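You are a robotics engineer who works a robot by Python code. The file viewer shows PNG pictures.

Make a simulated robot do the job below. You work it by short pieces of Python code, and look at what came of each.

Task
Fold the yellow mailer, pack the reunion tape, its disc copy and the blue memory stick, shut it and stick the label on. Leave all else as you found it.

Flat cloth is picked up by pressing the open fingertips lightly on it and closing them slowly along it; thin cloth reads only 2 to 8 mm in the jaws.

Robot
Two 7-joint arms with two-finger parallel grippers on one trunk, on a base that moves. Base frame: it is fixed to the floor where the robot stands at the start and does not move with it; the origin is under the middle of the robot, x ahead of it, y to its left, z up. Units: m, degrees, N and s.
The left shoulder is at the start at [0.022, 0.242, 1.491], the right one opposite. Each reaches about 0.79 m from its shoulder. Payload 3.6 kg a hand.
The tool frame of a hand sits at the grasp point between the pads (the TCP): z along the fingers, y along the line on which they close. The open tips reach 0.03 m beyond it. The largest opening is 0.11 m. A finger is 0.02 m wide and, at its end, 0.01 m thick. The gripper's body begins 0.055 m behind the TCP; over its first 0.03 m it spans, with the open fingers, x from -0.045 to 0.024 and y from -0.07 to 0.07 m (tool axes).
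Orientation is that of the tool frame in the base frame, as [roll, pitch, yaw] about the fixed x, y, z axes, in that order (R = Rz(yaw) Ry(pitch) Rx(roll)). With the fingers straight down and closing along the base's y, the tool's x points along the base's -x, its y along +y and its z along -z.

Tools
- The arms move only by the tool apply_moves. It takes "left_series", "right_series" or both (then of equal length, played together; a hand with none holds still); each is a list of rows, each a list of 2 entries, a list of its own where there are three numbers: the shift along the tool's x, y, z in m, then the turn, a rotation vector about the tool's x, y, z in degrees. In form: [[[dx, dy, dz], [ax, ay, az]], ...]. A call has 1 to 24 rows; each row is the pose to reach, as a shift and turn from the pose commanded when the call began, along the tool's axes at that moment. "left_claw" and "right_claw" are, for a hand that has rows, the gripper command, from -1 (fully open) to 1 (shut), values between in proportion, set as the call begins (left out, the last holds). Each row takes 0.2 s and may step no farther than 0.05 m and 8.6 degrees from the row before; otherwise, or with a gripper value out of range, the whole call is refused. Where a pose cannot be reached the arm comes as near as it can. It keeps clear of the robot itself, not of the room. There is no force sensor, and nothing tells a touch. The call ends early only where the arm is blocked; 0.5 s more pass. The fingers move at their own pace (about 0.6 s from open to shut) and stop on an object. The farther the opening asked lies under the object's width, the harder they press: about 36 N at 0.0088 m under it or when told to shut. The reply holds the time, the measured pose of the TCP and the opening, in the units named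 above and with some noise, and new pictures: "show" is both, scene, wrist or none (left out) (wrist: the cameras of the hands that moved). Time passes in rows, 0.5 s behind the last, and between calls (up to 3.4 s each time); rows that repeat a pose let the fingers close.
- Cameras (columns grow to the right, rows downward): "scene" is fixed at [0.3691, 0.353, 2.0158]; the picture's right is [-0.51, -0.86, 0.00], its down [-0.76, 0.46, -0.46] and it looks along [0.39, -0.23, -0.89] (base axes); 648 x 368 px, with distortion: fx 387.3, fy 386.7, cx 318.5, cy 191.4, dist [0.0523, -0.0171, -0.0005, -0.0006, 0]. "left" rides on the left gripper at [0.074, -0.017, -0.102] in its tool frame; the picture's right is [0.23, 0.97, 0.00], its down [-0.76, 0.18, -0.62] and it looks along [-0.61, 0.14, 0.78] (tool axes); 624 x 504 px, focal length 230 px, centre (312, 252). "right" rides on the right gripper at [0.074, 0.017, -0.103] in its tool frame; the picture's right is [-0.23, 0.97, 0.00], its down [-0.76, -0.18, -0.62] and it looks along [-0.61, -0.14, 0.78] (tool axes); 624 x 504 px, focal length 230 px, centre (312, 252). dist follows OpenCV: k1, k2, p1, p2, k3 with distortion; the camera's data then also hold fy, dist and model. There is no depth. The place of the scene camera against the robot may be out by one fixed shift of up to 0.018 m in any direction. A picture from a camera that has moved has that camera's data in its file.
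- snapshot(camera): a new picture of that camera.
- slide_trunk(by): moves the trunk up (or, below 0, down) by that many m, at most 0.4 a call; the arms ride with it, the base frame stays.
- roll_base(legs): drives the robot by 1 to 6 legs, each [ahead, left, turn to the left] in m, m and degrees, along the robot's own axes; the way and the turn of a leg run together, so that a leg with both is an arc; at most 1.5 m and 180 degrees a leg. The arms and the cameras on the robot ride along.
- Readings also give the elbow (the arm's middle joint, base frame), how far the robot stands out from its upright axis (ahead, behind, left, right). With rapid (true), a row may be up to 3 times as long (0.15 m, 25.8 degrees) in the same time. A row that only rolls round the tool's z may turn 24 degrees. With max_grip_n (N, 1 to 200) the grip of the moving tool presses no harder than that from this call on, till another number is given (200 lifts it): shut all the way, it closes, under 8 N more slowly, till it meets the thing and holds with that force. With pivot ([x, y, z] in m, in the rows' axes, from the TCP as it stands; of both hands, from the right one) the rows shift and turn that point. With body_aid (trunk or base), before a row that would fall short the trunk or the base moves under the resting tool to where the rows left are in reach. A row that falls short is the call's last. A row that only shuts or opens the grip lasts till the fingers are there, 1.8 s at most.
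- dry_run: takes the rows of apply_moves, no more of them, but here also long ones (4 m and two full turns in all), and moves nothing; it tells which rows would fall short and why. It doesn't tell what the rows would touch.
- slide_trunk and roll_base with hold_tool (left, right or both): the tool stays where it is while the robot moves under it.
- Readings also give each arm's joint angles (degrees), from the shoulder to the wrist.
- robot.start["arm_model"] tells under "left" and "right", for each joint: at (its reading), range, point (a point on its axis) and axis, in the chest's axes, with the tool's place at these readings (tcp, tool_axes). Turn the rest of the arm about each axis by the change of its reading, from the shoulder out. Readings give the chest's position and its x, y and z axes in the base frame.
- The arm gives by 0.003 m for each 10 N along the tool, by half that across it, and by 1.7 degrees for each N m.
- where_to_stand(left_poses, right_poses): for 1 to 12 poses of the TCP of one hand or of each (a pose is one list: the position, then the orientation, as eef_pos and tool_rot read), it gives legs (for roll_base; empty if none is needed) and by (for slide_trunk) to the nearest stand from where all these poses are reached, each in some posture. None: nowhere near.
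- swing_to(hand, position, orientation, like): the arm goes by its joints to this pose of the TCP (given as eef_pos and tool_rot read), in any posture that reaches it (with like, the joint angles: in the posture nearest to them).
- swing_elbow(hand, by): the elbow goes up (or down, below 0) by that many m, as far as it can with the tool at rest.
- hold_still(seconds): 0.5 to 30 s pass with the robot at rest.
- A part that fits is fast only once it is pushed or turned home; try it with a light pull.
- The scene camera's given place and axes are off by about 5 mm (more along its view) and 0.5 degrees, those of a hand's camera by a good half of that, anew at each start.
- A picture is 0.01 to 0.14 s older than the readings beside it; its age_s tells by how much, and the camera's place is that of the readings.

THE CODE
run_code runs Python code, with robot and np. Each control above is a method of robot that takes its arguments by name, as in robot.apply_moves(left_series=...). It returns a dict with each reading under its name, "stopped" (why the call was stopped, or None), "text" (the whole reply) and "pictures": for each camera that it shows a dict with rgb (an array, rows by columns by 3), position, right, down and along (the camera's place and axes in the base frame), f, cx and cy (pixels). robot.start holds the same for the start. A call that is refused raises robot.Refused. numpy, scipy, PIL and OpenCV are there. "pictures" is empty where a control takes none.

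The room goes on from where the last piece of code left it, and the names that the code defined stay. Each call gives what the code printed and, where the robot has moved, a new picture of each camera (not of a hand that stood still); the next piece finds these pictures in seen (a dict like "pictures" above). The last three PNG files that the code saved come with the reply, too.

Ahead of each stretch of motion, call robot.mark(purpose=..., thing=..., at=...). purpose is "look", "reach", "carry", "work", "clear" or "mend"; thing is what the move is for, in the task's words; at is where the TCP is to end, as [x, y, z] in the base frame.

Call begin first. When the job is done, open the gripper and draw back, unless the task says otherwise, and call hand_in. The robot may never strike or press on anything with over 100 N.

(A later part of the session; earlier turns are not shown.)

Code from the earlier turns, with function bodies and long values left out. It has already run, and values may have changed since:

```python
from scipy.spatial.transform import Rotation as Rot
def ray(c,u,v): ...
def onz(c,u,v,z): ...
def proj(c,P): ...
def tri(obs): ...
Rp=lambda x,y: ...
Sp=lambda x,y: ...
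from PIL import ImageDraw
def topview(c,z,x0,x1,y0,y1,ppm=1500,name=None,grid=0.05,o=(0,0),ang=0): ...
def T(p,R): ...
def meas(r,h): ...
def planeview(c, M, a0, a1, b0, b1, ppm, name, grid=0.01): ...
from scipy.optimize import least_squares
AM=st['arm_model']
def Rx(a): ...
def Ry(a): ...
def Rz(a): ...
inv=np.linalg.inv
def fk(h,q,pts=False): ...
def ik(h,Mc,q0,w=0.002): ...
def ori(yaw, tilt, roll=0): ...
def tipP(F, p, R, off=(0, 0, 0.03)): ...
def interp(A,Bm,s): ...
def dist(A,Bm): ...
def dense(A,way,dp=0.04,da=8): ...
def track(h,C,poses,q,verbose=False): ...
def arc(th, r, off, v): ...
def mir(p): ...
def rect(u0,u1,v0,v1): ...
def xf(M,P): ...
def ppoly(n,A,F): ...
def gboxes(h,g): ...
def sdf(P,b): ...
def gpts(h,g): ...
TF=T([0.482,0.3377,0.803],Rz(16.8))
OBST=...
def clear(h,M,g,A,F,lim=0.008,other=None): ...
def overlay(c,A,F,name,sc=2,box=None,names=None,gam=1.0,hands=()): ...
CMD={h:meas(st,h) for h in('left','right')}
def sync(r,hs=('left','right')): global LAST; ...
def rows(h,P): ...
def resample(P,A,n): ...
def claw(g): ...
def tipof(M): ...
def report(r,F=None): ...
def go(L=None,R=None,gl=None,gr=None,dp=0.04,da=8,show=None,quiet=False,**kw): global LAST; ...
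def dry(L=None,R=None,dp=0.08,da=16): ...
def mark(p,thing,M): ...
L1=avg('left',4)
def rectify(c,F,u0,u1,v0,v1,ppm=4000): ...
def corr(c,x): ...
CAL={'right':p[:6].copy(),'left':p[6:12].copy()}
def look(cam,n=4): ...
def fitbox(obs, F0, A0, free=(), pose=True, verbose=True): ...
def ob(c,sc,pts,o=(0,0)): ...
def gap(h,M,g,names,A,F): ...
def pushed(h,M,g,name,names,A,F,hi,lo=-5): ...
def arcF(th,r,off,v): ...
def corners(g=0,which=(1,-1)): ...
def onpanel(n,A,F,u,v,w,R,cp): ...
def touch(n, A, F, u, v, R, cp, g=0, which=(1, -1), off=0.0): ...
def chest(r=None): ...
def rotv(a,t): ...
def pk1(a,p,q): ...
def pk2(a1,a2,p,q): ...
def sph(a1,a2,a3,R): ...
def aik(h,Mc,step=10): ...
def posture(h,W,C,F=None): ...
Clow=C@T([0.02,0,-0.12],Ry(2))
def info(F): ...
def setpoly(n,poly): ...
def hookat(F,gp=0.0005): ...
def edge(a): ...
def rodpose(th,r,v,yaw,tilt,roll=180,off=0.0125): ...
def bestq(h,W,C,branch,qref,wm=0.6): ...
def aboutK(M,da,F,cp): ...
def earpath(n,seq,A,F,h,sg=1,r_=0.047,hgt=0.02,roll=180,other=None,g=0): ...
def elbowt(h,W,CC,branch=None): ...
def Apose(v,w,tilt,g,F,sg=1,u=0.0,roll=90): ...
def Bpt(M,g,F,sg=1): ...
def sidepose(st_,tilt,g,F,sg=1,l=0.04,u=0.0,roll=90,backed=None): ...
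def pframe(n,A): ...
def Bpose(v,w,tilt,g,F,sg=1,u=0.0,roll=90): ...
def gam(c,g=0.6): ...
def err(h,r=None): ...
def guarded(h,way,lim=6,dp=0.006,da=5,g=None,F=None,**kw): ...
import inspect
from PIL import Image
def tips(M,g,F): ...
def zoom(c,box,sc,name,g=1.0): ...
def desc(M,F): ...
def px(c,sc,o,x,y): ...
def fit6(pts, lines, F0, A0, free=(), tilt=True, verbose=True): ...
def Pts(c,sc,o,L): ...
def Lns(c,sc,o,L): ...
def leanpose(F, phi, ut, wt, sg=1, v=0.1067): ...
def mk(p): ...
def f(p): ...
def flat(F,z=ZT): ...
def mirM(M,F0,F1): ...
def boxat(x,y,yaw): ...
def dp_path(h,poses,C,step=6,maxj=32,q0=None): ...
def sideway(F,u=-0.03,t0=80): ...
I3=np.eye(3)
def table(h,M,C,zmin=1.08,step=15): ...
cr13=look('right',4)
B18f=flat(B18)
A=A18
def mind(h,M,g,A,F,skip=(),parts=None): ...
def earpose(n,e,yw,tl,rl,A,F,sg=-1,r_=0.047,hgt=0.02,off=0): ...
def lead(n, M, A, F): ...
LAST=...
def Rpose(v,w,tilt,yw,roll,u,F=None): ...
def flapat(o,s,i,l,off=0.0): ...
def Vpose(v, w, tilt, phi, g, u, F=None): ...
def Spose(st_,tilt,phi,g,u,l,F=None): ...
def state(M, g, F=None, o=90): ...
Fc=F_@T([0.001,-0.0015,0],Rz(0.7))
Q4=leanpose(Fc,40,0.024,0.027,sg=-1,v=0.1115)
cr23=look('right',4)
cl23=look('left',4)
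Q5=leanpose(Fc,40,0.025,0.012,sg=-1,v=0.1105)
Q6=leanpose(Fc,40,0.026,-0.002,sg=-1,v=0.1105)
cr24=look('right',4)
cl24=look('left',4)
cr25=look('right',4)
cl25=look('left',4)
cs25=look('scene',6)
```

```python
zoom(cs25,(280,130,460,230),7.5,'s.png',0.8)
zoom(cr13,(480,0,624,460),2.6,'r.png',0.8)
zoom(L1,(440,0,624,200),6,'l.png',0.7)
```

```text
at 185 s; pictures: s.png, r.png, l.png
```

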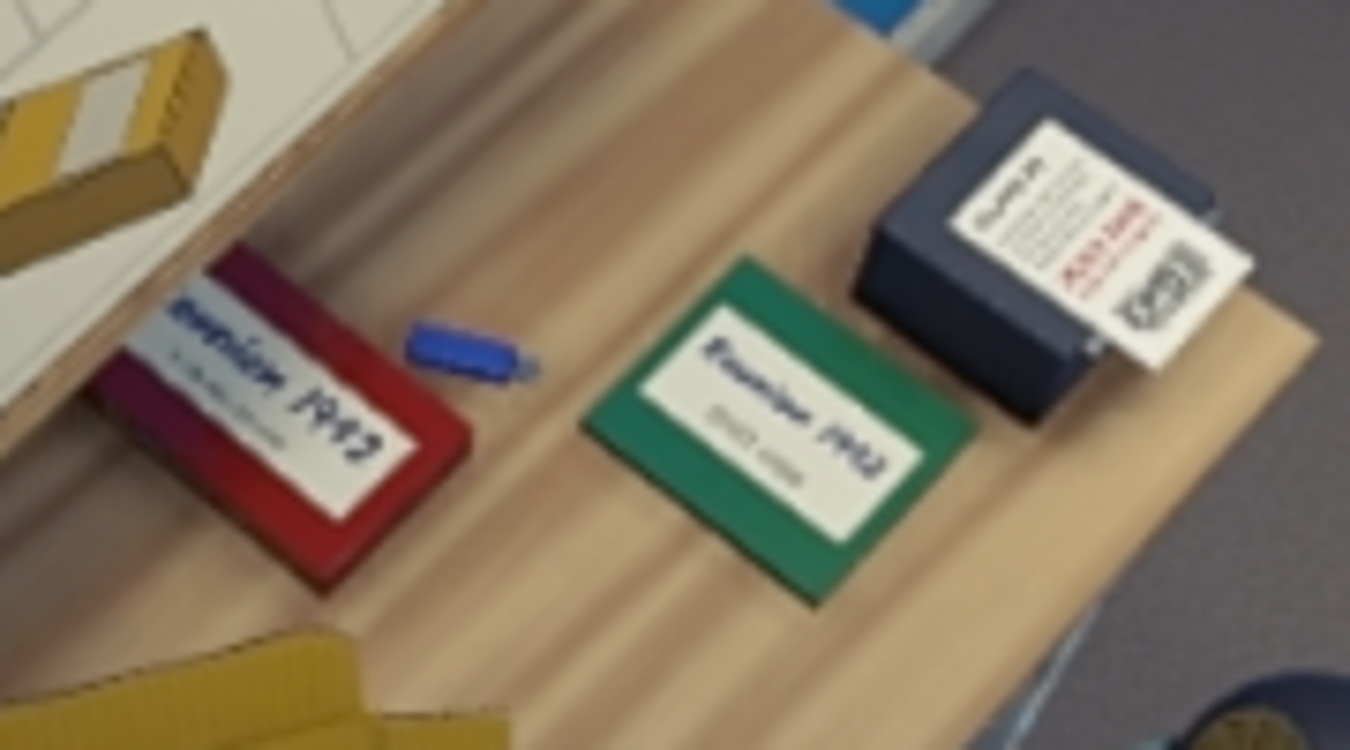

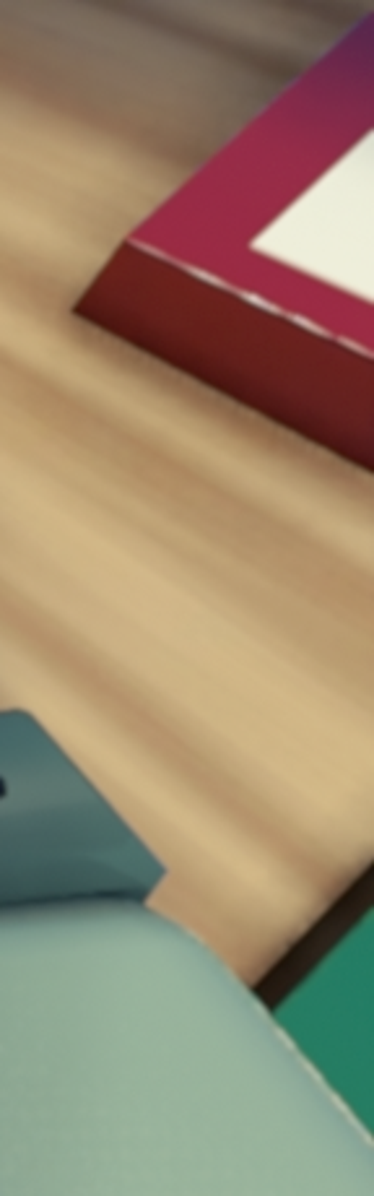

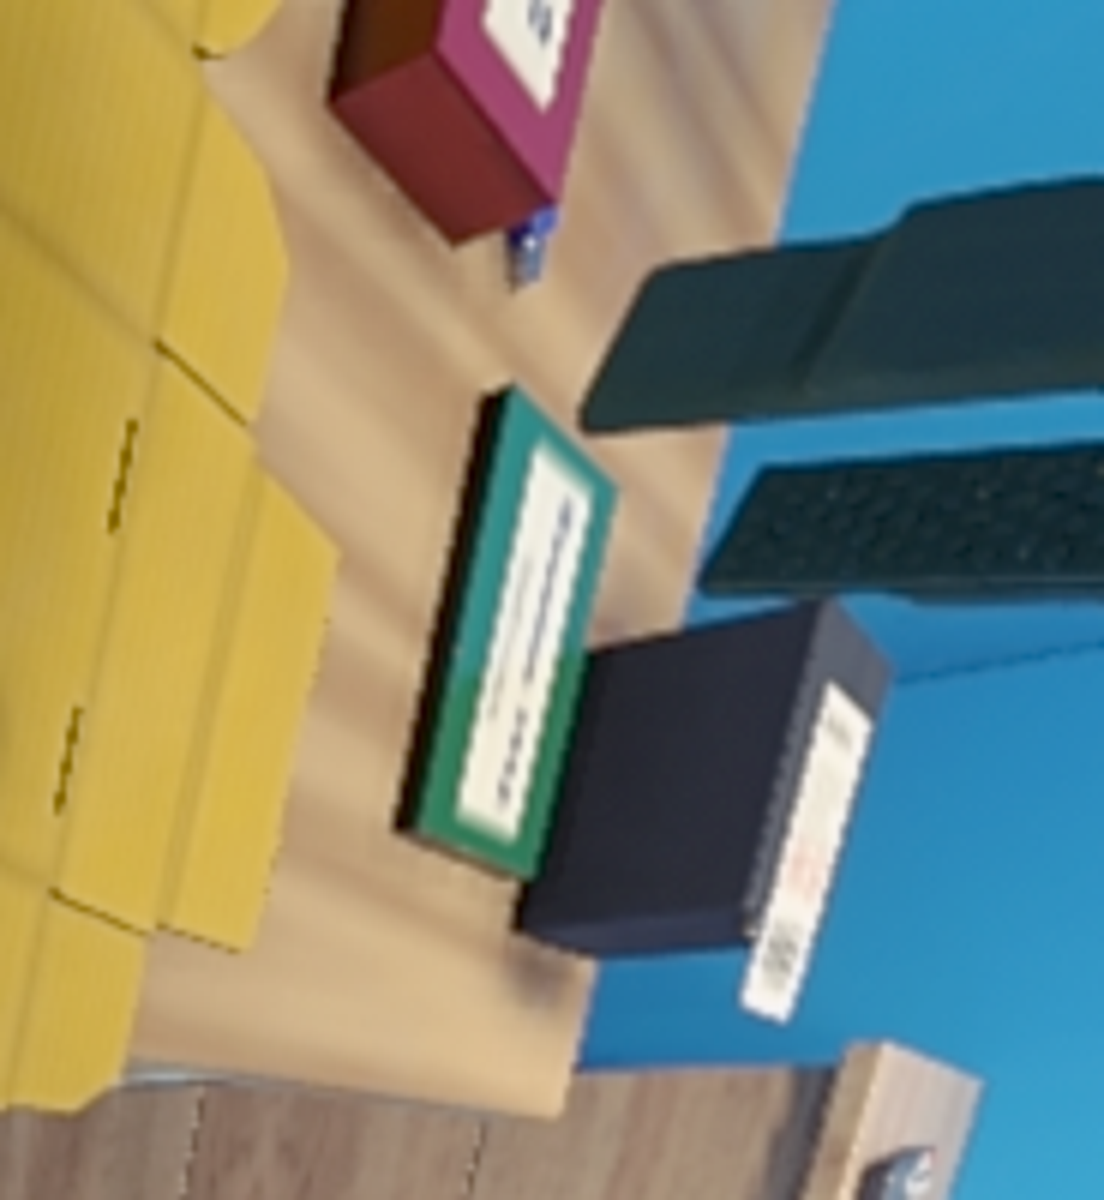

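```python
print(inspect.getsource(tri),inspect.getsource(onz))
L1c=corr(L1,CAL['left']) if 'left' in CAL else L1
def tri2(obs):
    Am=np.zeros((3,3));b=np.zeros(3)
    for c,q in obs:
        d=ray(c,*q);Pm=np.eye(3)-np.outer(d,d);Am+=Pm;b+=Pm@c['position']
    p=np.linalg.solve(Am,b)
    return p,max(np.linalg.norm(np.cross(p-c['position'],ray(c,*q))) for c,q in obs)
S_=lambda x,y:(cs25,px(cs25,7.5,(280,130),x,y))
L_=lambda x,y:(L1c,px(L1c,6,(440,0),x,y))
R_=lambda x,y:(cr13,px(cr13,2.6,(480,0),x,y))
def tf(p): return xf(inv(TF),p)[0]
for nm,obs in {'tape nl top':[S_(326,582),L_(437,50),R_(127,239)],'tape nl bot':[S_(326,596),L_(330,100),R_(73,311)],'tape nr top':[S_(471,432),L_(555,203)],'tape nr bot':[S_(470,455),L_(455,247)],
  'tape label nl':[S_(339,521),R_(249,245)],
  'disc far-left top':[S_(581,420),L_(511,385)],'disc far-right top':[S_(746,254),L_(618,487)],'disc near-left top':[S_(817,600),L_(413,833)],'disc near-right top':[S_(979,425),L_(530,880)],'disc near-left bot':[S_(817,609),L_(395,828)],
  'disp near-left bot':[S_(1032,428),L_(516,928)],'disp far-left top':[S_(880,218),L_(825,598)],'disp far-right top':[S_(1027,66),L_(893,670)],
  'label far-left':[S_(948,221),L_(830,683)],'label far-right':[S_(1050,119),L_(871,722)],'label near-left':[S_(1154,371),L_(742,1003)],'label near-right':[S_(1254,265),L_(785,1022)],'stick plug':[S_(536,370),L_(525,285)],'table nr':[S_(1320,340),L_(560,1117)]}.items():
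    p,e=tri2(obs);print(nm,p.round(4),'TF',tf(p).round(4),'gap %.1f'%(e*1000))
print(TF)
```

```text
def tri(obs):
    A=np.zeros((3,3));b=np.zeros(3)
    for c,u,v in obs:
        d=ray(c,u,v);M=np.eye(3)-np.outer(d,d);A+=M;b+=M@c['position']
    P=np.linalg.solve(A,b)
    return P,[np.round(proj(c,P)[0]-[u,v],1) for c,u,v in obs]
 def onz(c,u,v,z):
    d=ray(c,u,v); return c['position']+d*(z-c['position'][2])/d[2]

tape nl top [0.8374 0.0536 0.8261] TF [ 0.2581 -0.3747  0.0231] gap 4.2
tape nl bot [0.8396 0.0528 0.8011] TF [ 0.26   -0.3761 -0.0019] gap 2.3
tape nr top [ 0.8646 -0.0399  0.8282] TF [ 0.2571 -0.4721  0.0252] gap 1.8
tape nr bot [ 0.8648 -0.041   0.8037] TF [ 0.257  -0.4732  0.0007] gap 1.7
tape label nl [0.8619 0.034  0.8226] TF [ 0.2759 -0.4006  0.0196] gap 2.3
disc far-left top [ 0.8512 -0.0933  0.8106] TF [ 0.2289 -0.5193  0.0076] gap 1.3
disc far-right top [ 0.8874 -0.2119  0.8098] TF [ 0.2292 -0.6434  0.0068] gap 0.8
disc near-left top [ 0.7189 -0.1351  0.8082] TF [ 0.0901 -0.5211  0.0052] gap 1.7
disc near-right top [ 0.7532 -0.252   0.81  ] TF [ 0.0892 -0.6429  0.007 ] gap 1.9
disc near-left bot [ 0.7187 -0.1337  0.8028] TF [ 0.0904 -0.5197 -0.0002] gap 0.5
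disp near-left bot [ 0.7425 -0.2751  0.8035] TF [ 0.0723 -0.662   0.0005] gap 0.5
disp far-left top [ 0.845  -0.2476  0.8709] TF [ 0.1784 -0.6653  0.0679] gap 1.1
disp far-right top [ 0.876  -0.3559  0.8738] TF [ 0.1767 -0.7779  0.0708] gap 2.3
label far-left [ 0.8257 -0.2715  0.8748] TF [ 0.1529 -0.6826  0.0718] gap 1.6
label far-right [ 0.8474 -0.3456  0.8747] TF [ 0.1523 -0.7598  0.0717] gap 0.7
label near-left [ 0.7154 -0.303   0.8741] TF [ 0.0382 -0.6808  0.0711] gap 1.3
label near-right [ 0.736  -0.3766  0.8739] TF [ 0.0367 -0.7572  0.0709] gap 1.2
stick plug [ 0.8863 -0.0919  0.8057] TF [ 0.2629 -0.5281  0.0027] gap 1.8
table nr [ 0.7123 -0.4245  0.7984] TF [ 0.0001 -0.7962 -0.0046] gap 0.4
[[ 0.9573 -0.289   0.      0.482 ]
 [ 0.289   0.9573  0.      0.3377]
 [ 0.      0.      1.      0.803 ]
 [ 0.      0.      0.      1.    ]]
at 185 s; pictures: none, as the robot has not moved
```

```python
TT=T(TF[:3,3],TF[:3,:3])
def basepose(x,y,hd): return TF@T([x,y,-0.803],Rz(hd))
bx,by,bh=LAST['robot x, y, heading'];Bnow=T([bx,by,0],Rz(bh))
print(xf(inv(TF),[bx,by,0]),bh-16.8)
Crel=inv(Bnow)@Clow; print(Crel)
BF=boxat(0.095,-0.165,16.8)
def tpose(p,yw,tl,rl,F=TF): return tipP(F,p,ori(yw,tl,rl))
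keys={}
for rl in (180,0):
    keys['tape grasp %d'%rl]=tpose((0.325,-0.424,0.014),0,22,rl)
    keys['tape place %d'%rl]=tpose((0,-0.027,0.014),90,22,rl,BF)
    keys['disc push0 %d'%rl]=tpose((0.245,-0.585,0.005),0,15,rl)
    keys['disc push1 %d'%rl]=tpose((0.10,-0.585,0.005),0,5,rl)
    keys['stick %d'%rl]=tpose((0.29,-0.51,0.005),20,25,rl)
for rl in (90,-90):
    keys['disc pinch %d'%rl]=tpose((-0.008,-0.585,0.005),0,88,rl)
    keys['disc pinch30 %d'%rl]=tpose((-0.008,-0.585,0.005),30,88,rl)
    keys['disc place %d'%rl]=tpose((0,-0.015,0.085),90,58,rl,BF)
    keys['label pinch %d'%rl]=tpose((0.06,-0.72,0.071),0,88,rl)
    keys['label place %d'%rl]=tpose((-0.04,0,0.08),0,75,rl,BF)
def best(h,W,C,zmin=0.0):
    sol,d=aik(h,inv(C)@W);s='d %.2f'%d
    for b in(1,-1):
        ss=[x for x in sol if np.sign(x[0][5])==b and x[0][1]>12]
        if ss:
            x=max(ss,key=lambda x:x[1]);s+=' | %s mg %.0f %s elb %s'%('+' if b>0 else '-',x[1],x[0].round().astype(int).tolist(),tf(xf(C,x[2])[0]).round(2).tolist())
    return s
Cn=basepose(-0.354,-0.22,0)@Crel
for k,M in keys.items(): print(k,best('right',M,Cn))
```

```text
[[-0.3545  0.0179 -0.803 ]] -14.5
[[ 0.9953  0.0011  0.097   0.0329]
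 [-0.001   1.     -0.0003 -0.0046]
 [-0.097   0.0003  0.9953  1.1832]
 [ 0.      0.      0.      1.    ]]
tape grasp 180 d 0.57 | + mg 41 [82, 19, -97, 50, -123, 64, 20] elb [-0.01, -0.54, 0.3] | - mg 42 [78, 19, -87, 50, 85, -69, -125] elb [-0.01, -0.54, 0.29]
tape place 180 d 0.47 | + mg 41 [81, 18, -100, 89, -115, 64, -36] elb [-0.01, -0.53, 0.3]
disc push0 180 d 0.53 | + mg 45 [84, 45, -102, 68, -115, 64, 10] elb [-0.07, -0.67, 0.32] | - mg 38 [69, 45, -75, 68, 90, -78, -134] elb [-0.08, -0.67, 0.28]
disc push1 180 d 0.43 | + mg 40 [86, 63, -106, 100, -124, 74, 21] elb [-0.14, -0.73, 0.34] | - mg 44 [69, 64, -84, 100, 96, -84, -117] elb [-0.15, -0.73, 0.31]
stick 180 d 0.54 | + mg 47 [82, 38, -100, 64, -110, 51, -4] elb [-0.05, -0.64, 0.31] | - mg 16 [75, 39, -88, 64, 92, -57, -156] elb [-0.06, -0.64, 0.29]
tape grasp 0 d 0.57 | + mg 18 [94, 15, -128, 50, -92, 49, -154] elb [0.0, -0.52, 0.35] | - mg 42 [78, 19, -87, 50, 85, -69, 55] elb [-0.01, -0.54, 0.29]
tape place 0 d 0.47 | + mg 33 [74, 18, -90, 89, -124, 73, 139] elb [-0.02, -0.54, 0.26] | - mg 41 [74, 18, -90, 89, 97, -73, 0] elb [-0.02, -0.54, 0.26]
disc push0 0 d 0.53 | + mg 6 [97, 40, -128, 68, -94, 50, -166] elb [-0.05, -0.65, 0.37] | - mg 66 [69, 45, -75, 68, 90, -78, 46] elb [-0.08, -0.67, 0.28]
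disc push1 0 d 0.43 | + mg 18 [100, 60, -125, 100, -115, 65, -154] elb [-0.12, -0.72, 0.37] | - mg 44 [69, 64, -84, 100, 96, -84, 63] elb [-0.15, -0.73, 0.31]
stick 0 d 0.54 | + mg 13 [58, 33, -51, 64, -146, 76, 159] elb [-0.08, -0.62, 0.22] | - mg 61 [69, 38, -75, 64, 87, -64, 24] elb [-0.06, -0.64, 0.27]
disc pinch 90 d 0.39 | + mg 34 [18, 70, -91, 110, 70, 96, 20] elb [-0.27, -0.75, 0.25] | - mg 34 [18, 70, -91, 110, -52, -96, -102] elb [-0.27, -0.75, 0.25]
disc pinch30 90 d 0.44 | + mg 48 [4, 76, -69, 96, 41, 72, 62] elb [-0.29, -0.76, 0.28] | - mg 48 [4, 76, -69, 96, -100, -72, -78] elb [-0.29, -0.76, 0.28]
disc place 90 d 0.45 | + mg 22 [65, 32, -81, 96, -87, 43, -150] elb [-0.06, -0.61, 0.24] | - mg 48 [65, 32, -81, 96, 115, -43, 52] elb [-0.06, -0.61, 0.24]
label pinch 90 d 0.42 | + mg 40 [-14, 85, -42, 104, 77, 71, 51] elb [-0.3, -0.78, 0.33] | - mg 40 [-14, 85, -42, 104, -64, -71, -90] elb [-0.3, -0.78, 0.33]
label place 90 d 0.41
disc pinch -90 d 0.39 | + mg 28 [-38, 42, -11, 110, 57, 45, -137] elb [-0.44, -0.67, 0.19] | - mg 34 [18, 70, -91, 110, -52, -96, 78] elb [-0.27, -0.75, 0.25]
disc pinch30 -90 d 0.44 | + mg 48 [4, 76, -69, 96, 41, 72, -118] elb [-0.29, -0.76, 0.28] | - mg 48 [4, 76, -69, 96, -100, -72, 102] elb [-0.29, -0.76, 0.28]
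disc place -90 d 0.45 | + mg 48 [74, 33, -93, 96, -75, 35, 28] elb [-0.04, -0.61, 0.27] | - mg 48 [57, 30, -70, 96, 110, -52, -123] elb [-0.07, -0.6, 0.21]
label pinch -90 d 0.42 | + mg 40 [-14, 85, -42, 104, 77, 71, -129] elb [-0.3, -0.78, 0.33] | - mg 40 [-14, 85, -42, 104, -64, -71, 90] elb [-0.3, -0.78, 0.33]
label place -90 d 0.41
at 185 s; pictures: none, as the robot has not moved
```

```python
A.update(oR=88,sR=90,iR=92,eKR=91,eFR=91,eKL=91,eFL=91)
Bend=basepose(-0.354,-0.22,0)
ride=Bend@Crel@inv(chest())          # how the hands ride with base and trunk
R_after=tpose((0.14,-0.45,0.12),0,22,0)
L_after=tpose((0.0,0.175,0.10),-75,48,180,BF)
R_before=inv(ride)@R_after; L_before=inv(ride)@L_after
print(desc(R_before,TF),desc(L_before,TF))
Rb1=CMD['right']@T([0,0,-0.085],I3)
# roll clockwise on the way
def rollpath(M0,M1,sign,n):
    # interpolate with a forced sense of roll about the tool's z
    z0,z1=M0[:3,2],M1[:3,2];ax=np.cross(z0,z1);an=np.arctan2(np.linalg.norm(ax),z0@z1);ax=ax/max(np.linalg.norm(ax),1e-9)
    Rs=Rot.from_rotvec(ax*an).as_matrix()@M0[:3,:3];D=Rs.T@M1[:3,:3];ro=np.degrees(np.arctan2(D[1,0],D[0,0]))
    if sign and np.sign(ro)!=sign: ro+=360*sign
    return [T(M0[:3,3]+(M1[:3,3]-M0[:3,3])*s,Rot.from_rotvec(ax*an*s).as_matrix()@M0[:3,:3]@Rz(ro*s)) for s in np.arange(1,n+1)/n],ro
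wr,ro=rollpath(Rb1,R_before,1,20);print(ro)
G=inv(B18f)@CMD['left']
ss=np.r_[0.5-0.5*np.cos(np.linspace(0,np.pi,13))[1:]]
wl=[T([0,0,0.002*(s<1)],I3)@interp(B18f,BF,s)@G for s in ss]
for i in range(0,20,2):
    Fb=interp(B18f,BF,ss[min(i,11)]);print(i,desc(wr[i],Fb)[:46],clear('right',wr[i],0.036,A,Fb,lim=0.02,other=('left',wl[min(i,11)],0.01)))
Q,w_=track('right',chest(),wr,LAST['right_joint angles']);print(Q[::3].round().astype(int),w_)
print(best('left',L_before,chest()),best('left',wl[-1],chest()))
```

```text
tip [ 0.064 -0.327  0.233] tilt 23 head -15 xaxis [-0.89  0.23 -0.4 ] tip [0.136 0.129 0.213] tilt 48 head -88 xaxis [-0.01 -0.66  0.75]
164.59273074274444
0 tip [-0.021 -0.114  0.1  ] tilt 39 head 1 xaxi []
2 tip [-0.02  -0.116  0.113] tilt 37 head -2 xax []
4 tip [-0.025 -0.116  0.127] tilt 36 head -9 xax []
6 tip [-0.031 -0.115  0.141] tilt 34 head -16 xa []
8 tip [-0.036 -0.116  0.155] tilt 32 head -22 xa []
10 tip [-0.039 -0.121  0.169] tilt 31 head -24 xa []
12 tip [-0.037 -0.13   0.182] tilt 29 head -23 xa []
14 tip [-0.035 -0.139  0.196] tilt 27 head -21 xa []
16 tip [-0.034 -0.148  0.21 ] tilt 26 head -18 xa []
18 tip [-0.032 -0.158  0.224] tilt 24 head -16 xa []
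[[  82   26 -119  115   60 -102  -15]
 [  82   33 -113  118   62 -100    1]
 [  81   38 -107  119   65  -98   18]
 [  81   43 -101  120   69  -97   35]
 [  82   46  -96  120   74  -95   52]
 [  83   49  -92  119   81  -94   70]
 [  85   52  -89  118   87  -93   89]] 2.5700259144424555e-05
d 0.41 | + mg 38 [20, 45, -8, 106, -121, 96, -82] elb [-0.11, 0.43, 0.27] | - mg 34 [55, 71, -65, 106, 130, -56, 135] elb [-0.08, 0.49, 0.41] d 0.47 | + mg 15 [44, 13, -83, 89, 149, 104, 62] elb [-0.05, 0.23, 0.25] | - mg 37 [51, 14, -92, 89, 40, -103, -46] elb [-0.02, 0.22, 0.27]
at 185 s; pictures: none, as the robot has not moved
```

```python
CAMT={h:inv(meas(LAST,h))@T(c['position'],np.array([c['right'],c['down'],c['along']]).T) for h,c in(('left',cl25),('right',cr25))}
def vcam(h,M):
    X=M@CAMT[h];c0={'left':cl25,'right':cr25}[h]
    return {**{k:c0[k] for k in('f','cx','cy')},'position':X[:3,3],'right':X[:3,0],'down':X[:3,1],'along':X[:3,2],'rgb':np.full((504,624,3),200.)}
qL=track('left',chest(),wl,LAST['left_joint angles'])[0][-1]
for yw,tl,p in [(-25,40,(0.0,0.15,0.10)),(-40,40,(0.0,0.14,0.10)),(-40,45,(-0.01,0.14,0.09))]:
    La=tpose(p,yw,tl,180,BF);Lb=inv(ride)@La
    pth=dense(wl[-1],[wl[-1]@T([0,0,-0.08],I3),Lb])
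    Q,w_=track('left',chest(),pth,qL)
    print(yw,tl,Q[-1].round(),w_,proj(vcam('left',La),xf(BF,[[.066,.1,0],[-.066,.1,0],[.066,-.1,0],[-.066,-.1,0],[0,0.094,0.025],[0,-0.094,0.025]])).round().tolist(),clear('left',La,0.03,A,BF,lim=0.02))
```

```text
-25 40 [ 104.   64. -124.  134.   47.  -54.  -96.] 2.7780488468519456e-05 [[325.0, 164.0], [355.0, 278.0], [478.0, 131.0], [503.0, 234.0], [352.0, 216.0], [507.0, 177.0]] []
-40 40 [ 117.   61. -139.  129.   49.  -33. -117.] 4.3370074888671734e-05 [[298.0, 162.0], [357.0, 266.0], [442.0, 88.0], [491.0, 185.0], [338.0, 207.0], [480.0, 128.0]] []
-40 45 [ 116.   62. -145.  131.   25.  -29. -100.] 3.3270748590359424e-05 [[293.0, 160.0], [355.0, 265.0], [432.0, 92.0], [486.0, 184.0], [334.0, 203.0], [473.0, 127.0]] []
at 185 s; pictures: none, as the robot has not moved
```

```python
L_after=tpose((0.0,0.11,0.13),-25,40,180,BF);L_before=inv(ride)@L_after
mark('clear','mailer right wall',Rb1)
r=go(R=[Rb1],gr=0.036,dp=0.03,quiet=True)
wr,ro=rollpath(Rb1,R_before,1,21)
mark('carry','yellow mailer',wl[-1])
r=go(L=wl,R=wr[:12],gr=0.11,gl=0.0,dp=0.05,da=8.5,max_grip_n=22)
BOX=BF
cl26=look('left',3)
overlay(cl26,A,BF,'l.png',sc=2,gam=0.7)
```

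```text
left tip [-0.0651  0.0751  0.0212] err mm [-2.4 -0.5 -2.6] deg 0.4 w 0.0089 q [  67.   10. -114.   89.   52.  -97.  -32.] elb t 0.38 z 1.13
right tip [ 0.0158 -0.1488  0.1682] err mm [ 0.6  1.  -3.4] deg 0.3 w 0.1093 q [ 78.  44. -95. 120.  70. -98.  43.] elb t -0.29 z 1.21
t 188.4 stopped None
at 188 s; pictures: scene, right, left, l.png
```

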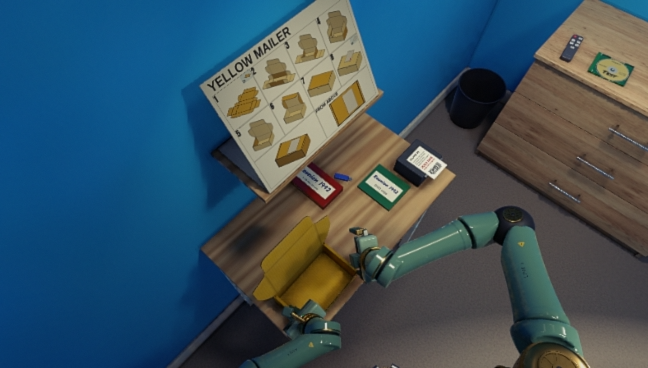

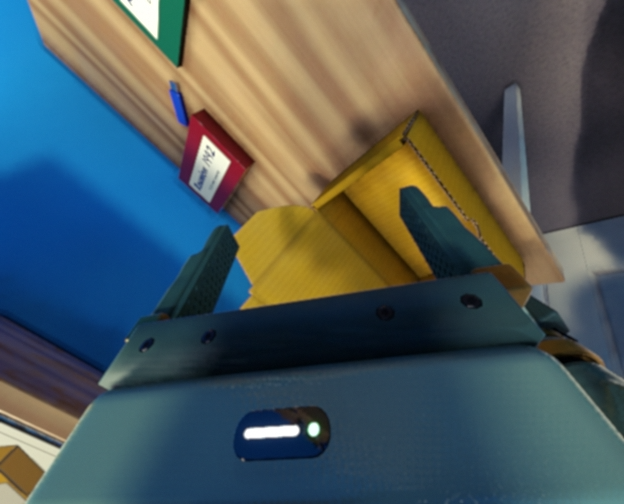

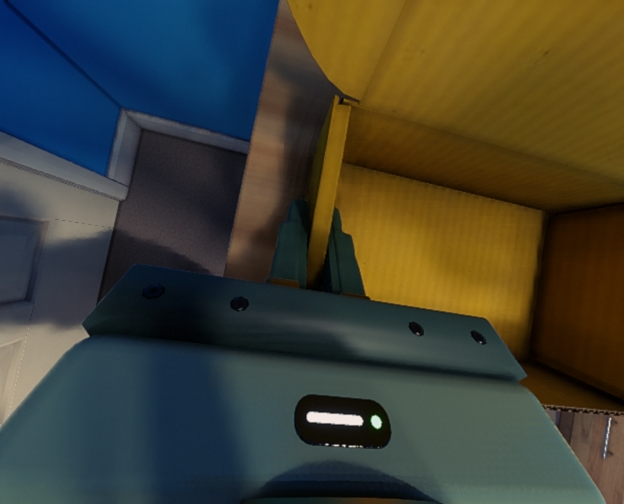

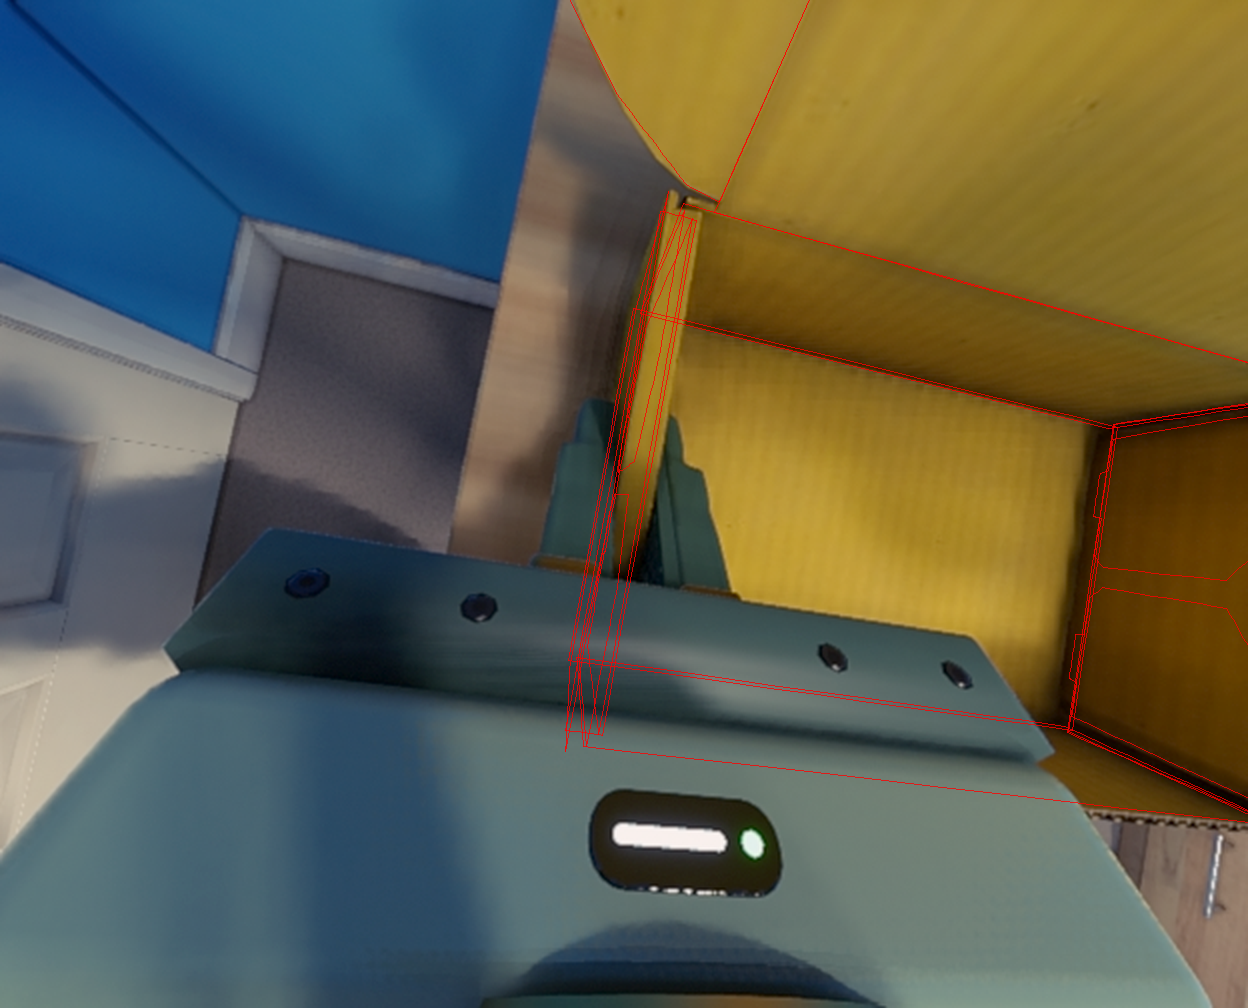

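```python
cr26=look('right',5)
Lb1=CMD['left']@T([0,0,-0.08],I3)
wl2=dense(CMD['left'],[CMD['left']@T([0,0,-0.002],I3),CMD['left']@T([0,0,-0.004],I3),Lb1,L_before],0.04,8)
for M in wl2: print(desc(M,BF)[:45],clear('left',M,0.035,A,BF))
mark('clear','yellow mailer',L_before)
r=go(L=wl2,R=wr[12:],gl=0.035,gr=0.11,dp=0.05,da=8.5,max_grip_n=200)
zoom(cr26,(100,0,280,230),5,'r.png',0.7)
```

```text
tip [0.018 0.109 0.025] tilt 40 head 0 xaxis  ['F/body 1', 'eFL/body 3', 'oL/body 0', 'sL/body 2', 'iL/body 3']
tip [0.016 0.109 0.027] tilt 40 head 0 xaxis  ['F/body 3', 'eFL/body 5', 'oL/body 2', 'sL/body 4', 'iL/body 5']
tip [-0.008  0.109  0.056] tilt 40 head 0 xax []
tip [-0.033  0.109  0.085] tilt 40 head 0 xax []
tip [-0.022  0.129  0.111] tilt 40 head -6 xa []
tip [-0.013  0.15   0.137] tilt 40 head -13 x []
tip [-0.003  0.17   0.163] tilt 41 head -19 x []
tip [0.006 0.19  0.189] tilt 41 head -26 xaxi []
tip [0.015 0.211 0.215] tilt 41 head -32 xaxi []
tip [0.024 0.231 0.241] tilt 41 head -39 xaxi []
left tip [0.0247 0.2305 0.2396] err mm [ 0.5 -0.9 -1.7] deg 0.4 w 0.035 q [  98.   59. -112.  136.   56.  -66.  -93.] elb t 0.62 z 1.28
right tip [-0.0294 -0.1607  0.2305] err mm [ 1.4  1.7 -0.7] deg 0.4 w 0.1093 q [ 81.  52. -83. 117.  89. -97.  95.] elb t -0.32 z 1.24
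t 190.8 stopped None
at 191 s; pictures: scene, right, left, r.png
```

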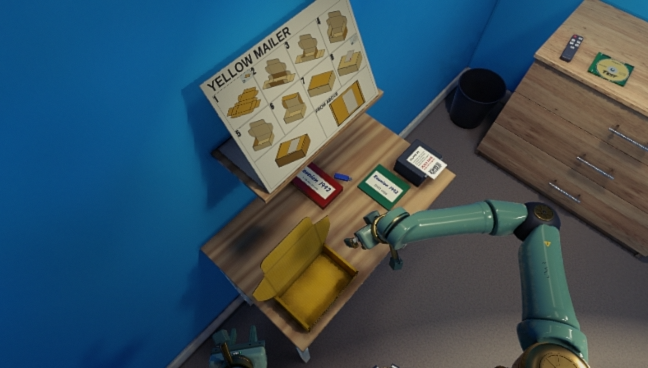

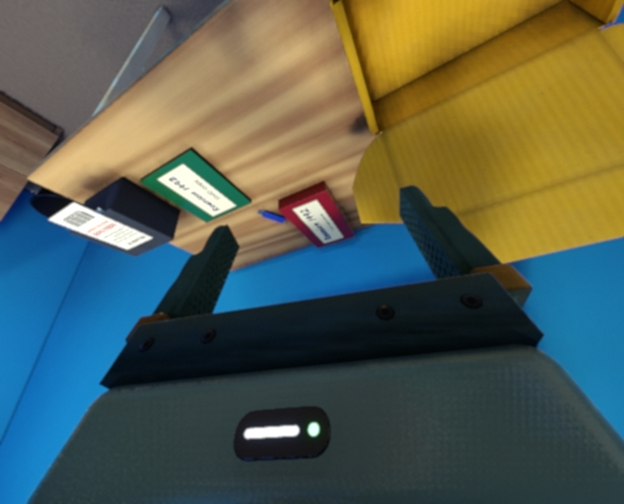

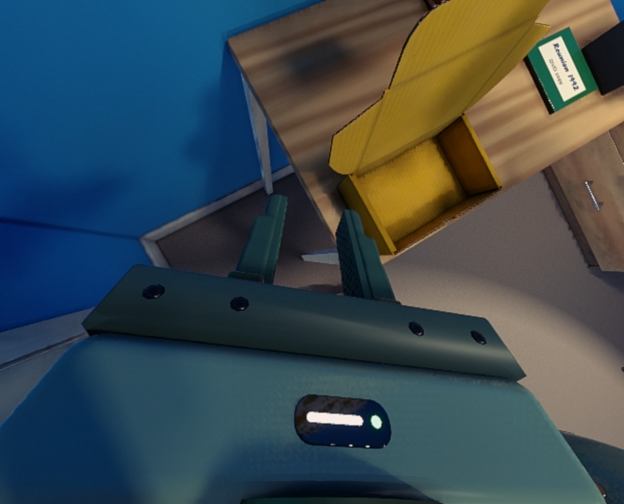

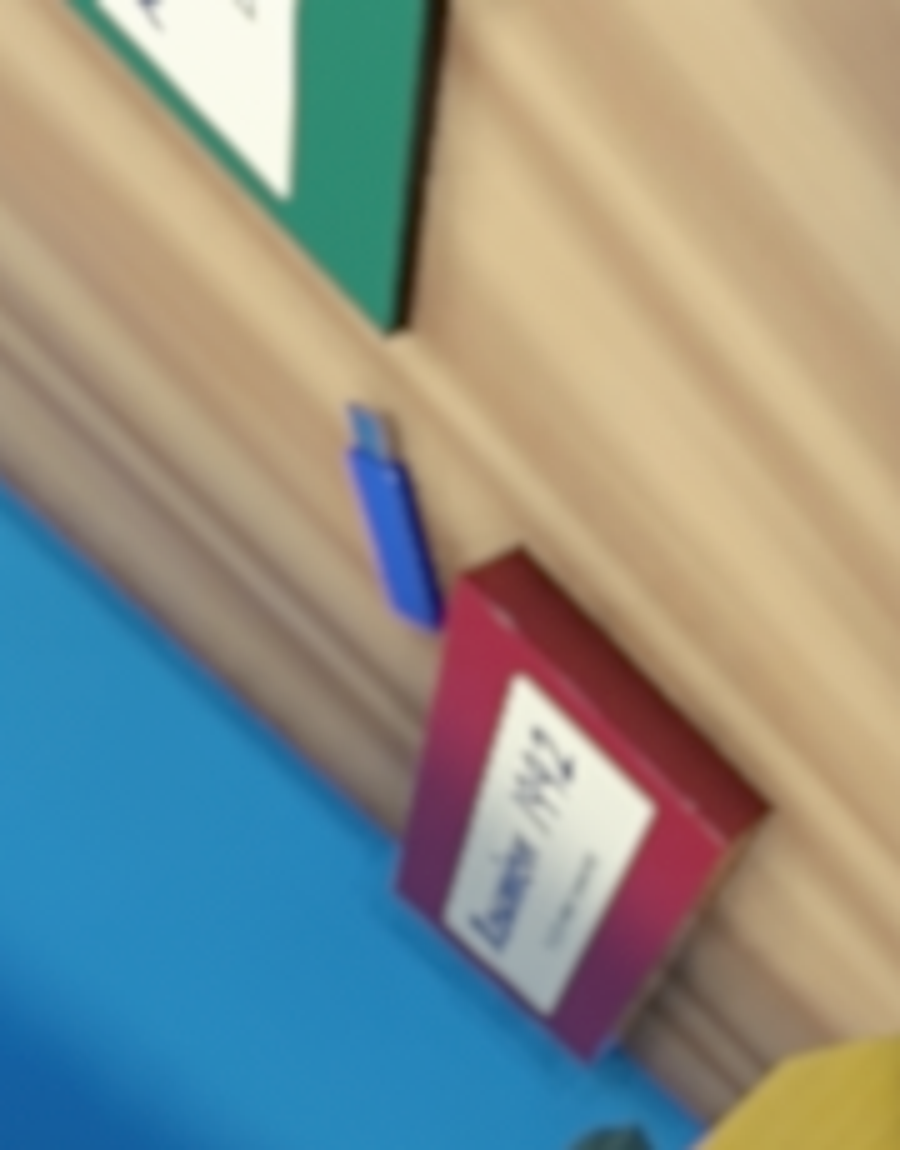

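```python
cr27=look('right',5);cs27=look('scene',6);cl27=look('left',5)
def fitcuboid(obs,p0,fixed=None,z0=0.0):
    # obs: (cam,pix,(sx,sy,top)); p: x,y,yaw,L,W,H in table frame
    def P(p,s): return xf(TF@T([p[0],p[1],z0],Rz(p[2])),[s[0]*p[3]/2,s[1]*p[4]/2,s[2]*p[5]])
    def f(p):
        o=[]
        for c,q,s in obs: o+=list(proj(c,P(p,s))[0]-q)
        return np.r_[o,[(p[k]-v)*1e4 for k,v in (fixed or {}).items()]]
    s=least_squares(f,p0,x_scale=[.01,.01,3,.01,.01,.01]);print(s.x.round(4),np.round(s.fun,1));return s.x
Ra=lambda x,y:(cr26,px(cr26,5,(100,0),x,y))
tape_obs=[(*Ra(464,572),(-1,-1,1)),(*Ra(524,546),(-1,-1,0)),(*Ra(774,806),(-1,1,0)),(*Ra(726,852),(-1,1,1)),(*Ra(589,1066),(1,1,1)),(*Ra(393,888),(1,-1,1)),
 (*S_(326,596),(-1,1,0)),(*S_(471,432),(-1,-1,1)),(*S_(470,455),(-1,-1,0)),(*R_(127,239),(-1,1,1)),(*R_(73,311),(-1,1,0))]
tape=fitcuboid(tape_obs,[0.35,-0.424,0,0.188,0.104,0.025])
tape_r=fitcuboid(tape_obs[:6],[0.35,-0.424,0,0.188,0.104,0.025])
zoom(cr27,(20,130,380,270),4,'r.png',0.7)
zoom(cl27,(480,0,624,140),7,'l.png',0.7)
```

```text
[ 0.3481 -0.4289 -1.0486  0.1838  0.1     0.0245] [-0.3  1.  -0.2  0.2 -0.7 -0.2 -0.4 -2.  -0.5 -0.7  0.5  0.4  1.4 -0.3  1.8 -0.4  1.5 -0.2 -0.8 -0.7 -0.1 -1.2]
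[ 0.3473 -0.4283 -1.3357  0.1838  0.1019  0.0252] [-0.5  0.7 -0.  -0.2  0.4  0.6  0.4 -1.  -0.3 -0.2  0.   0. ]
at 191 s; pictures: r.png, l.png
```

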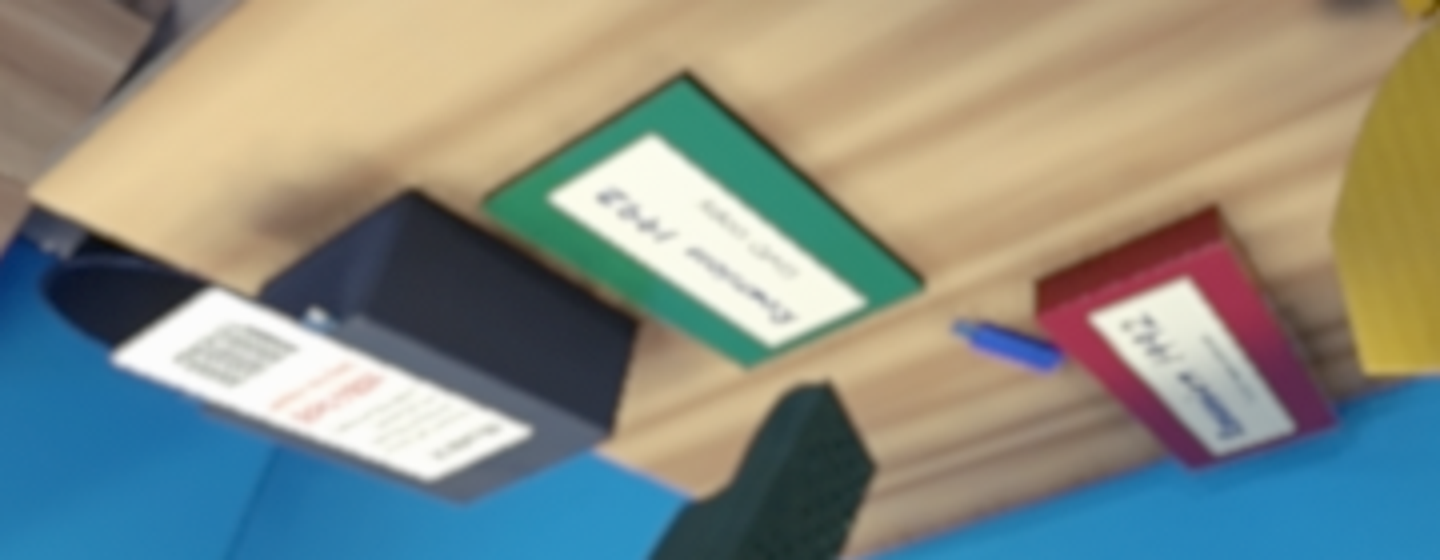

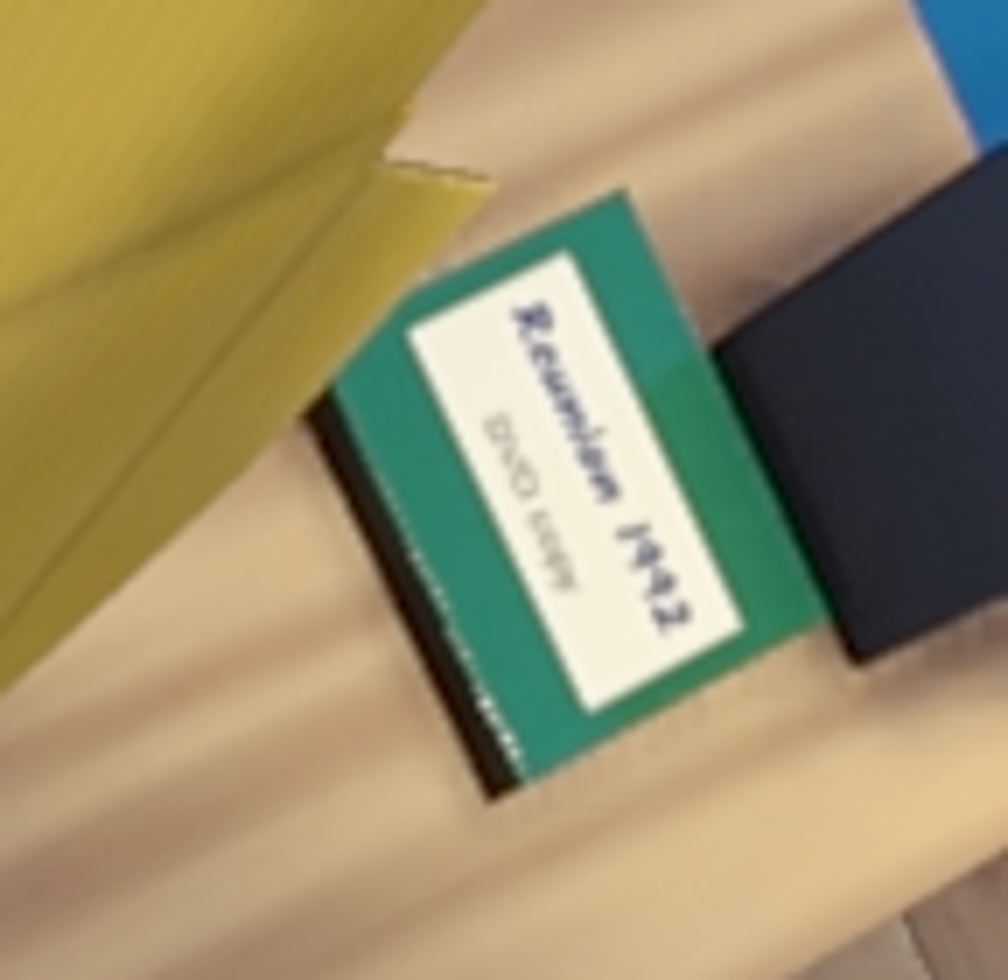

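```python
Rb=lambda x,y:(cr27,px(cr27,4,(20,130),x,y));Lb=lambda x,y:(cl27,px(cl27,7,(480,0),x,y))
disc_obs=[(*Rb(686,69),(-1,1,0)),(*Rb(686,80),(-1,1,1)),(*Rb(484,208),(-1,-1,1)),(*Rb(749,368),(1,-1,1)),(*Rb(922,288),(1,1,1)),(*Lb(489,804),(-1,1,0)),(*Lb(527,785),(-1,1,1)),(*Lb(624,188),(1,-1,1)),
 (*Ra(388,337),(1,1,1)),(*Ra(411,328),(1,1,0)),(*S_(581,420),(1,1,1)),(*S_(746,254),(1,-1,1)),(*S_(979,425),(-1,-1,1)),(*S_(817,609),(-1,1,0))]
disc=fitcuboid(disc_obs,[0.16,-0.58,0,0.14,0.124,0.008])
for nm,obs in {'tail':[Ra(414,622),Rb(1052,364),S_(412,340)],'body end':[Ra(372,455),Rb(972,334),S_(513,363)],'plug end':[Ra(360,408),Rb(955,328),S_(537,369)]}.items():
    p,e=tri2(obs);print(nm,tf(p).round(4),'gap %.1f'%(e*1000))
```

```text
[ 0.1569 -0.5816 -0.2306  0.137   0.1211  0.0078] [ 0.4  0.4 -0.5  1.1 -0.2  0.7 -0.3  1.   0.8  0.8  0.6  0.3 -0.2  0.6 -0.6  1.6 -0.   0.3 -0.1  0.6  1.4  0.3  1.   0.8  0.6  0.5  0.5  0. ]
tail [ 0.3182 -0.5041  0.0025] gap 3.9
body end [ 0.2751 -0.528  -0.0008] gap 3.4
plug end [ 0.2648 -0.533  -0.0009] gap 3.1
at 191 s; pictures: none, as the robot has not moved
```

```python
mark('reach','reunion tape',R_after)
r=robot.roll_base(legs=[[0.0306,-0.236,14.5]]);LAST=r;print(r['stopped'],r['robot x, y, heading'],tf(np.r_[r['robot x, y, heading'][:2],0]))
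if not r['stopped']:
    r=robot.slide_trunk(by=-0.10);LAST=r;print(r['stopped'],r['chest position'])
sync(r)
print(desc(meas(r,'right'),TF),desc(meas(r,'left'),BF));report(r)
print(r['text'])
```

```text
None [0.2094, 0.0209, 17.5] [-0.3525 -0.2245 -0.803 ]
None [0.2574, 0.0348, 1.1873]
tip [ 0.142 -0.443  0.133] tilt 23 head -0 xaxis [-0.92 -0.01 -0.4 ] tip [-0.006  0.117  0.141] tilt 41 head -24 xaxis [ 0.69 -0.32  0.65]
left tip [-0.0059  0.1174  0.1406] err mm [0. 0. 0.] deg 0.0 w 0.035 q [ 81.  63. -89. 142.  60. -78. -95.] elb t 0.47 z 1.14
right tip [ 0.0465 -0.2779  0.132 ] err mm [0. 0. 0.] deg 0.0 w 0.1093 q [  80.   54.  -77.  123.   90. -103.  100.] elb t -0.51 z 1.12
t 194.5 stopped None
t: 194.5
left_eef_pos: [0.5617, 0.3202, 0.9676]
left_tool_rot: [-179.3, -40.6, -7.8]
left_width: 0.035
left_joint angles: [81.2, 62.8, -89.3, 141.5, 59.7, -77.5, -95.2]
left_elbow: [0.2747, 0.5706, 1.1363]
right_eef_pos: [0.7341, -0.0488, 0.9638]
right_tool_rot: [-179.5, 23.4, -162.3]
right_width: 0.1093
right_joint angles: [79.9, 53.8, -77.4, 123.0, 89.7, -102.6, 99.7]
right_elbow: [0.6115, -0.3516, 1.1237]
trunk travel left (down, up): [-0.3, 0.463]
robot x, y, heading: [0.2092, 0.0213, 17.5]
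stands out: [0.504, 0.291, 0.567, 0.544]
chest position: [0.2574, 0.0348, 1.1873]
chest axes: [[0.9435, 0.2969, -0.1471], [-0.3002, 0.9539, 0.0], [0.1403, 0.0441, 0.9891]]
at 194 s; pictures: scene, right, left
```

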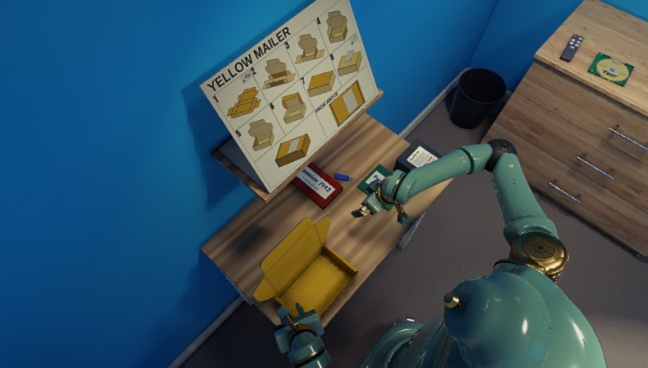

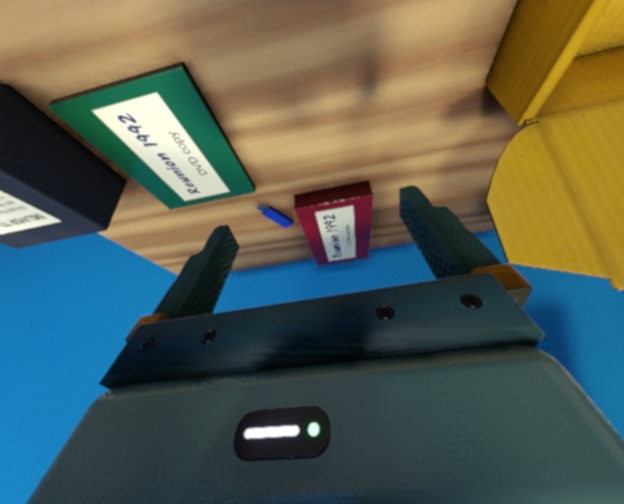

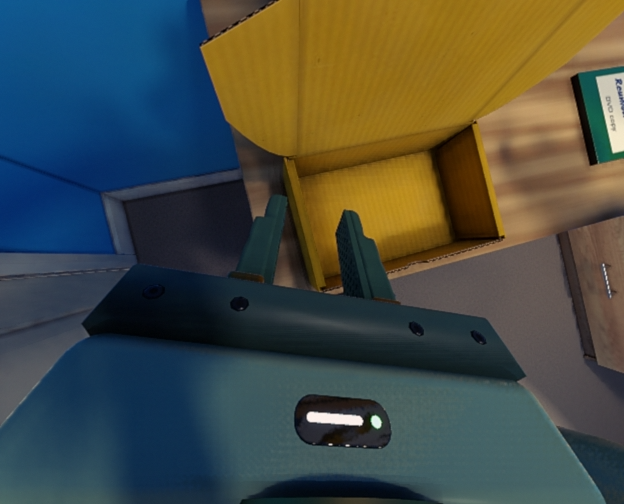

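```python
m_=AM['right'];WD=np.linalg.norm(np.array(m_['tcp'])-np.array(m_['point'][5]));print('wrist-tcp',WD)
def wristclear(M):
    w=tf(xf(M,[0,0,-WD])[0]);return w.round(3),round(float(sdf(w[None],OBST['shelf'])[0]),3)
TP=TF@T([tape[0],tape[1],0],Rz(tape[2]))
hovT=tpose((-0.05,0.0,0.046),0,27,0,TP);grT=tpose((-0.033,0,0.0145),0,27,0,TP)
for M in (hovT,grT): print(wristclear(M),best('right',M,chest()))
mid=tpose((0.22,-0.433,0.075),0,26,0)
dry(R=[mid,hovT,grT])
mark('reach','reunion tape',grT)
r=go(R=[mid,hovT],gr=0.11,dp=0.04,da=8)
cr28=look('right',5)
def drawcub(c,F,L,W,H,name,box,sc,gam=0.7,extra=()):
    rgb=np.clip((c['rgb']/255.)**gam*255,0,255).astype(np.uint8);im=Image.fromarray(rgb).crop(box);im=im.resize((int(im.width*sc),int(im.height*sc)),Image.BICUBIC);d=ImageDraw.Draw(im,'RGBA')
    for F_,L_x,W_,H_ in [(F,L,W,H)]+list(extra):
        V=np.array([[sx*L_x/2,sy*W_/2,z] for z in(0,H_) for sx,sy in((-1,-1),(1,-1),(1,1),(-1,1))]);V=xf(F_,V)
        for a,b in [(0,1),(1,2),(2,3),(3,0),(4,5),(5,6),(6,7),(7,4),(0,4),(1,5),(2,6),(3,7)]:
            P=np.linspace(V[a],V[b],12);ok=((P-c['position'])@c['along'])>0.01
            if ok.sum()>1: d.line([tuple(x) for x in (proj(c,P[ok])+.5-box[:2])*sc],fill=(0,255,255,200),width=1)
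    im.save(name)
drawcub(cr28,TP,tape[3],tape[4],tape[5],'r.png',(130,60,500,330),3.5)
zoom(cr28,(130,60,500,330),3.5,'r0.png',0.7)
```

```text
wrist-tcp 0.19000381575115802
(array([ 0.198, -0.426,  0.242]), 0.101) d 0.50 | + mg 30 [92, 33, -106, 79, -134, 63, -136] elb [-0.0, -0.61, 0.34] | - mg 56 [78, 33, -82, 79, 74, -77, 75] elb [-0.02, -0.61, 0.29]
(array([ 0.215, -0.427,  0.211]), 0.119) d 0.53 | + mg 33 [89, 28, -107, 70, -131, 58, -138] elb [0.0, -0.59, 0.32] | - mg 52 [76, 29, -84, 70, 72, -70, 70] elb [-0.01, -0.59, 0.28]
5 rows: every row is in reach
left tip [-0.0053  0.117   0.1395] err mm [ 0.6 -0.4 -1. ] deg 0.1 w 0.035 q [ 81.  63. -89. 141.  60. -77. -95.] elb t 0.47 z 1.13
right tip [ 0.2053 -0.2622  0.0423] err mm [ 2.1  0.9 -2.4] deg 0.4 w 0.1093 q [ 73.  33. -75.  79.  72. -81.  73.] elb t -0.42 z 1.07
t 196.1 stopped None
at 196 s; pictures: scene, right, r.png, r0.png
```

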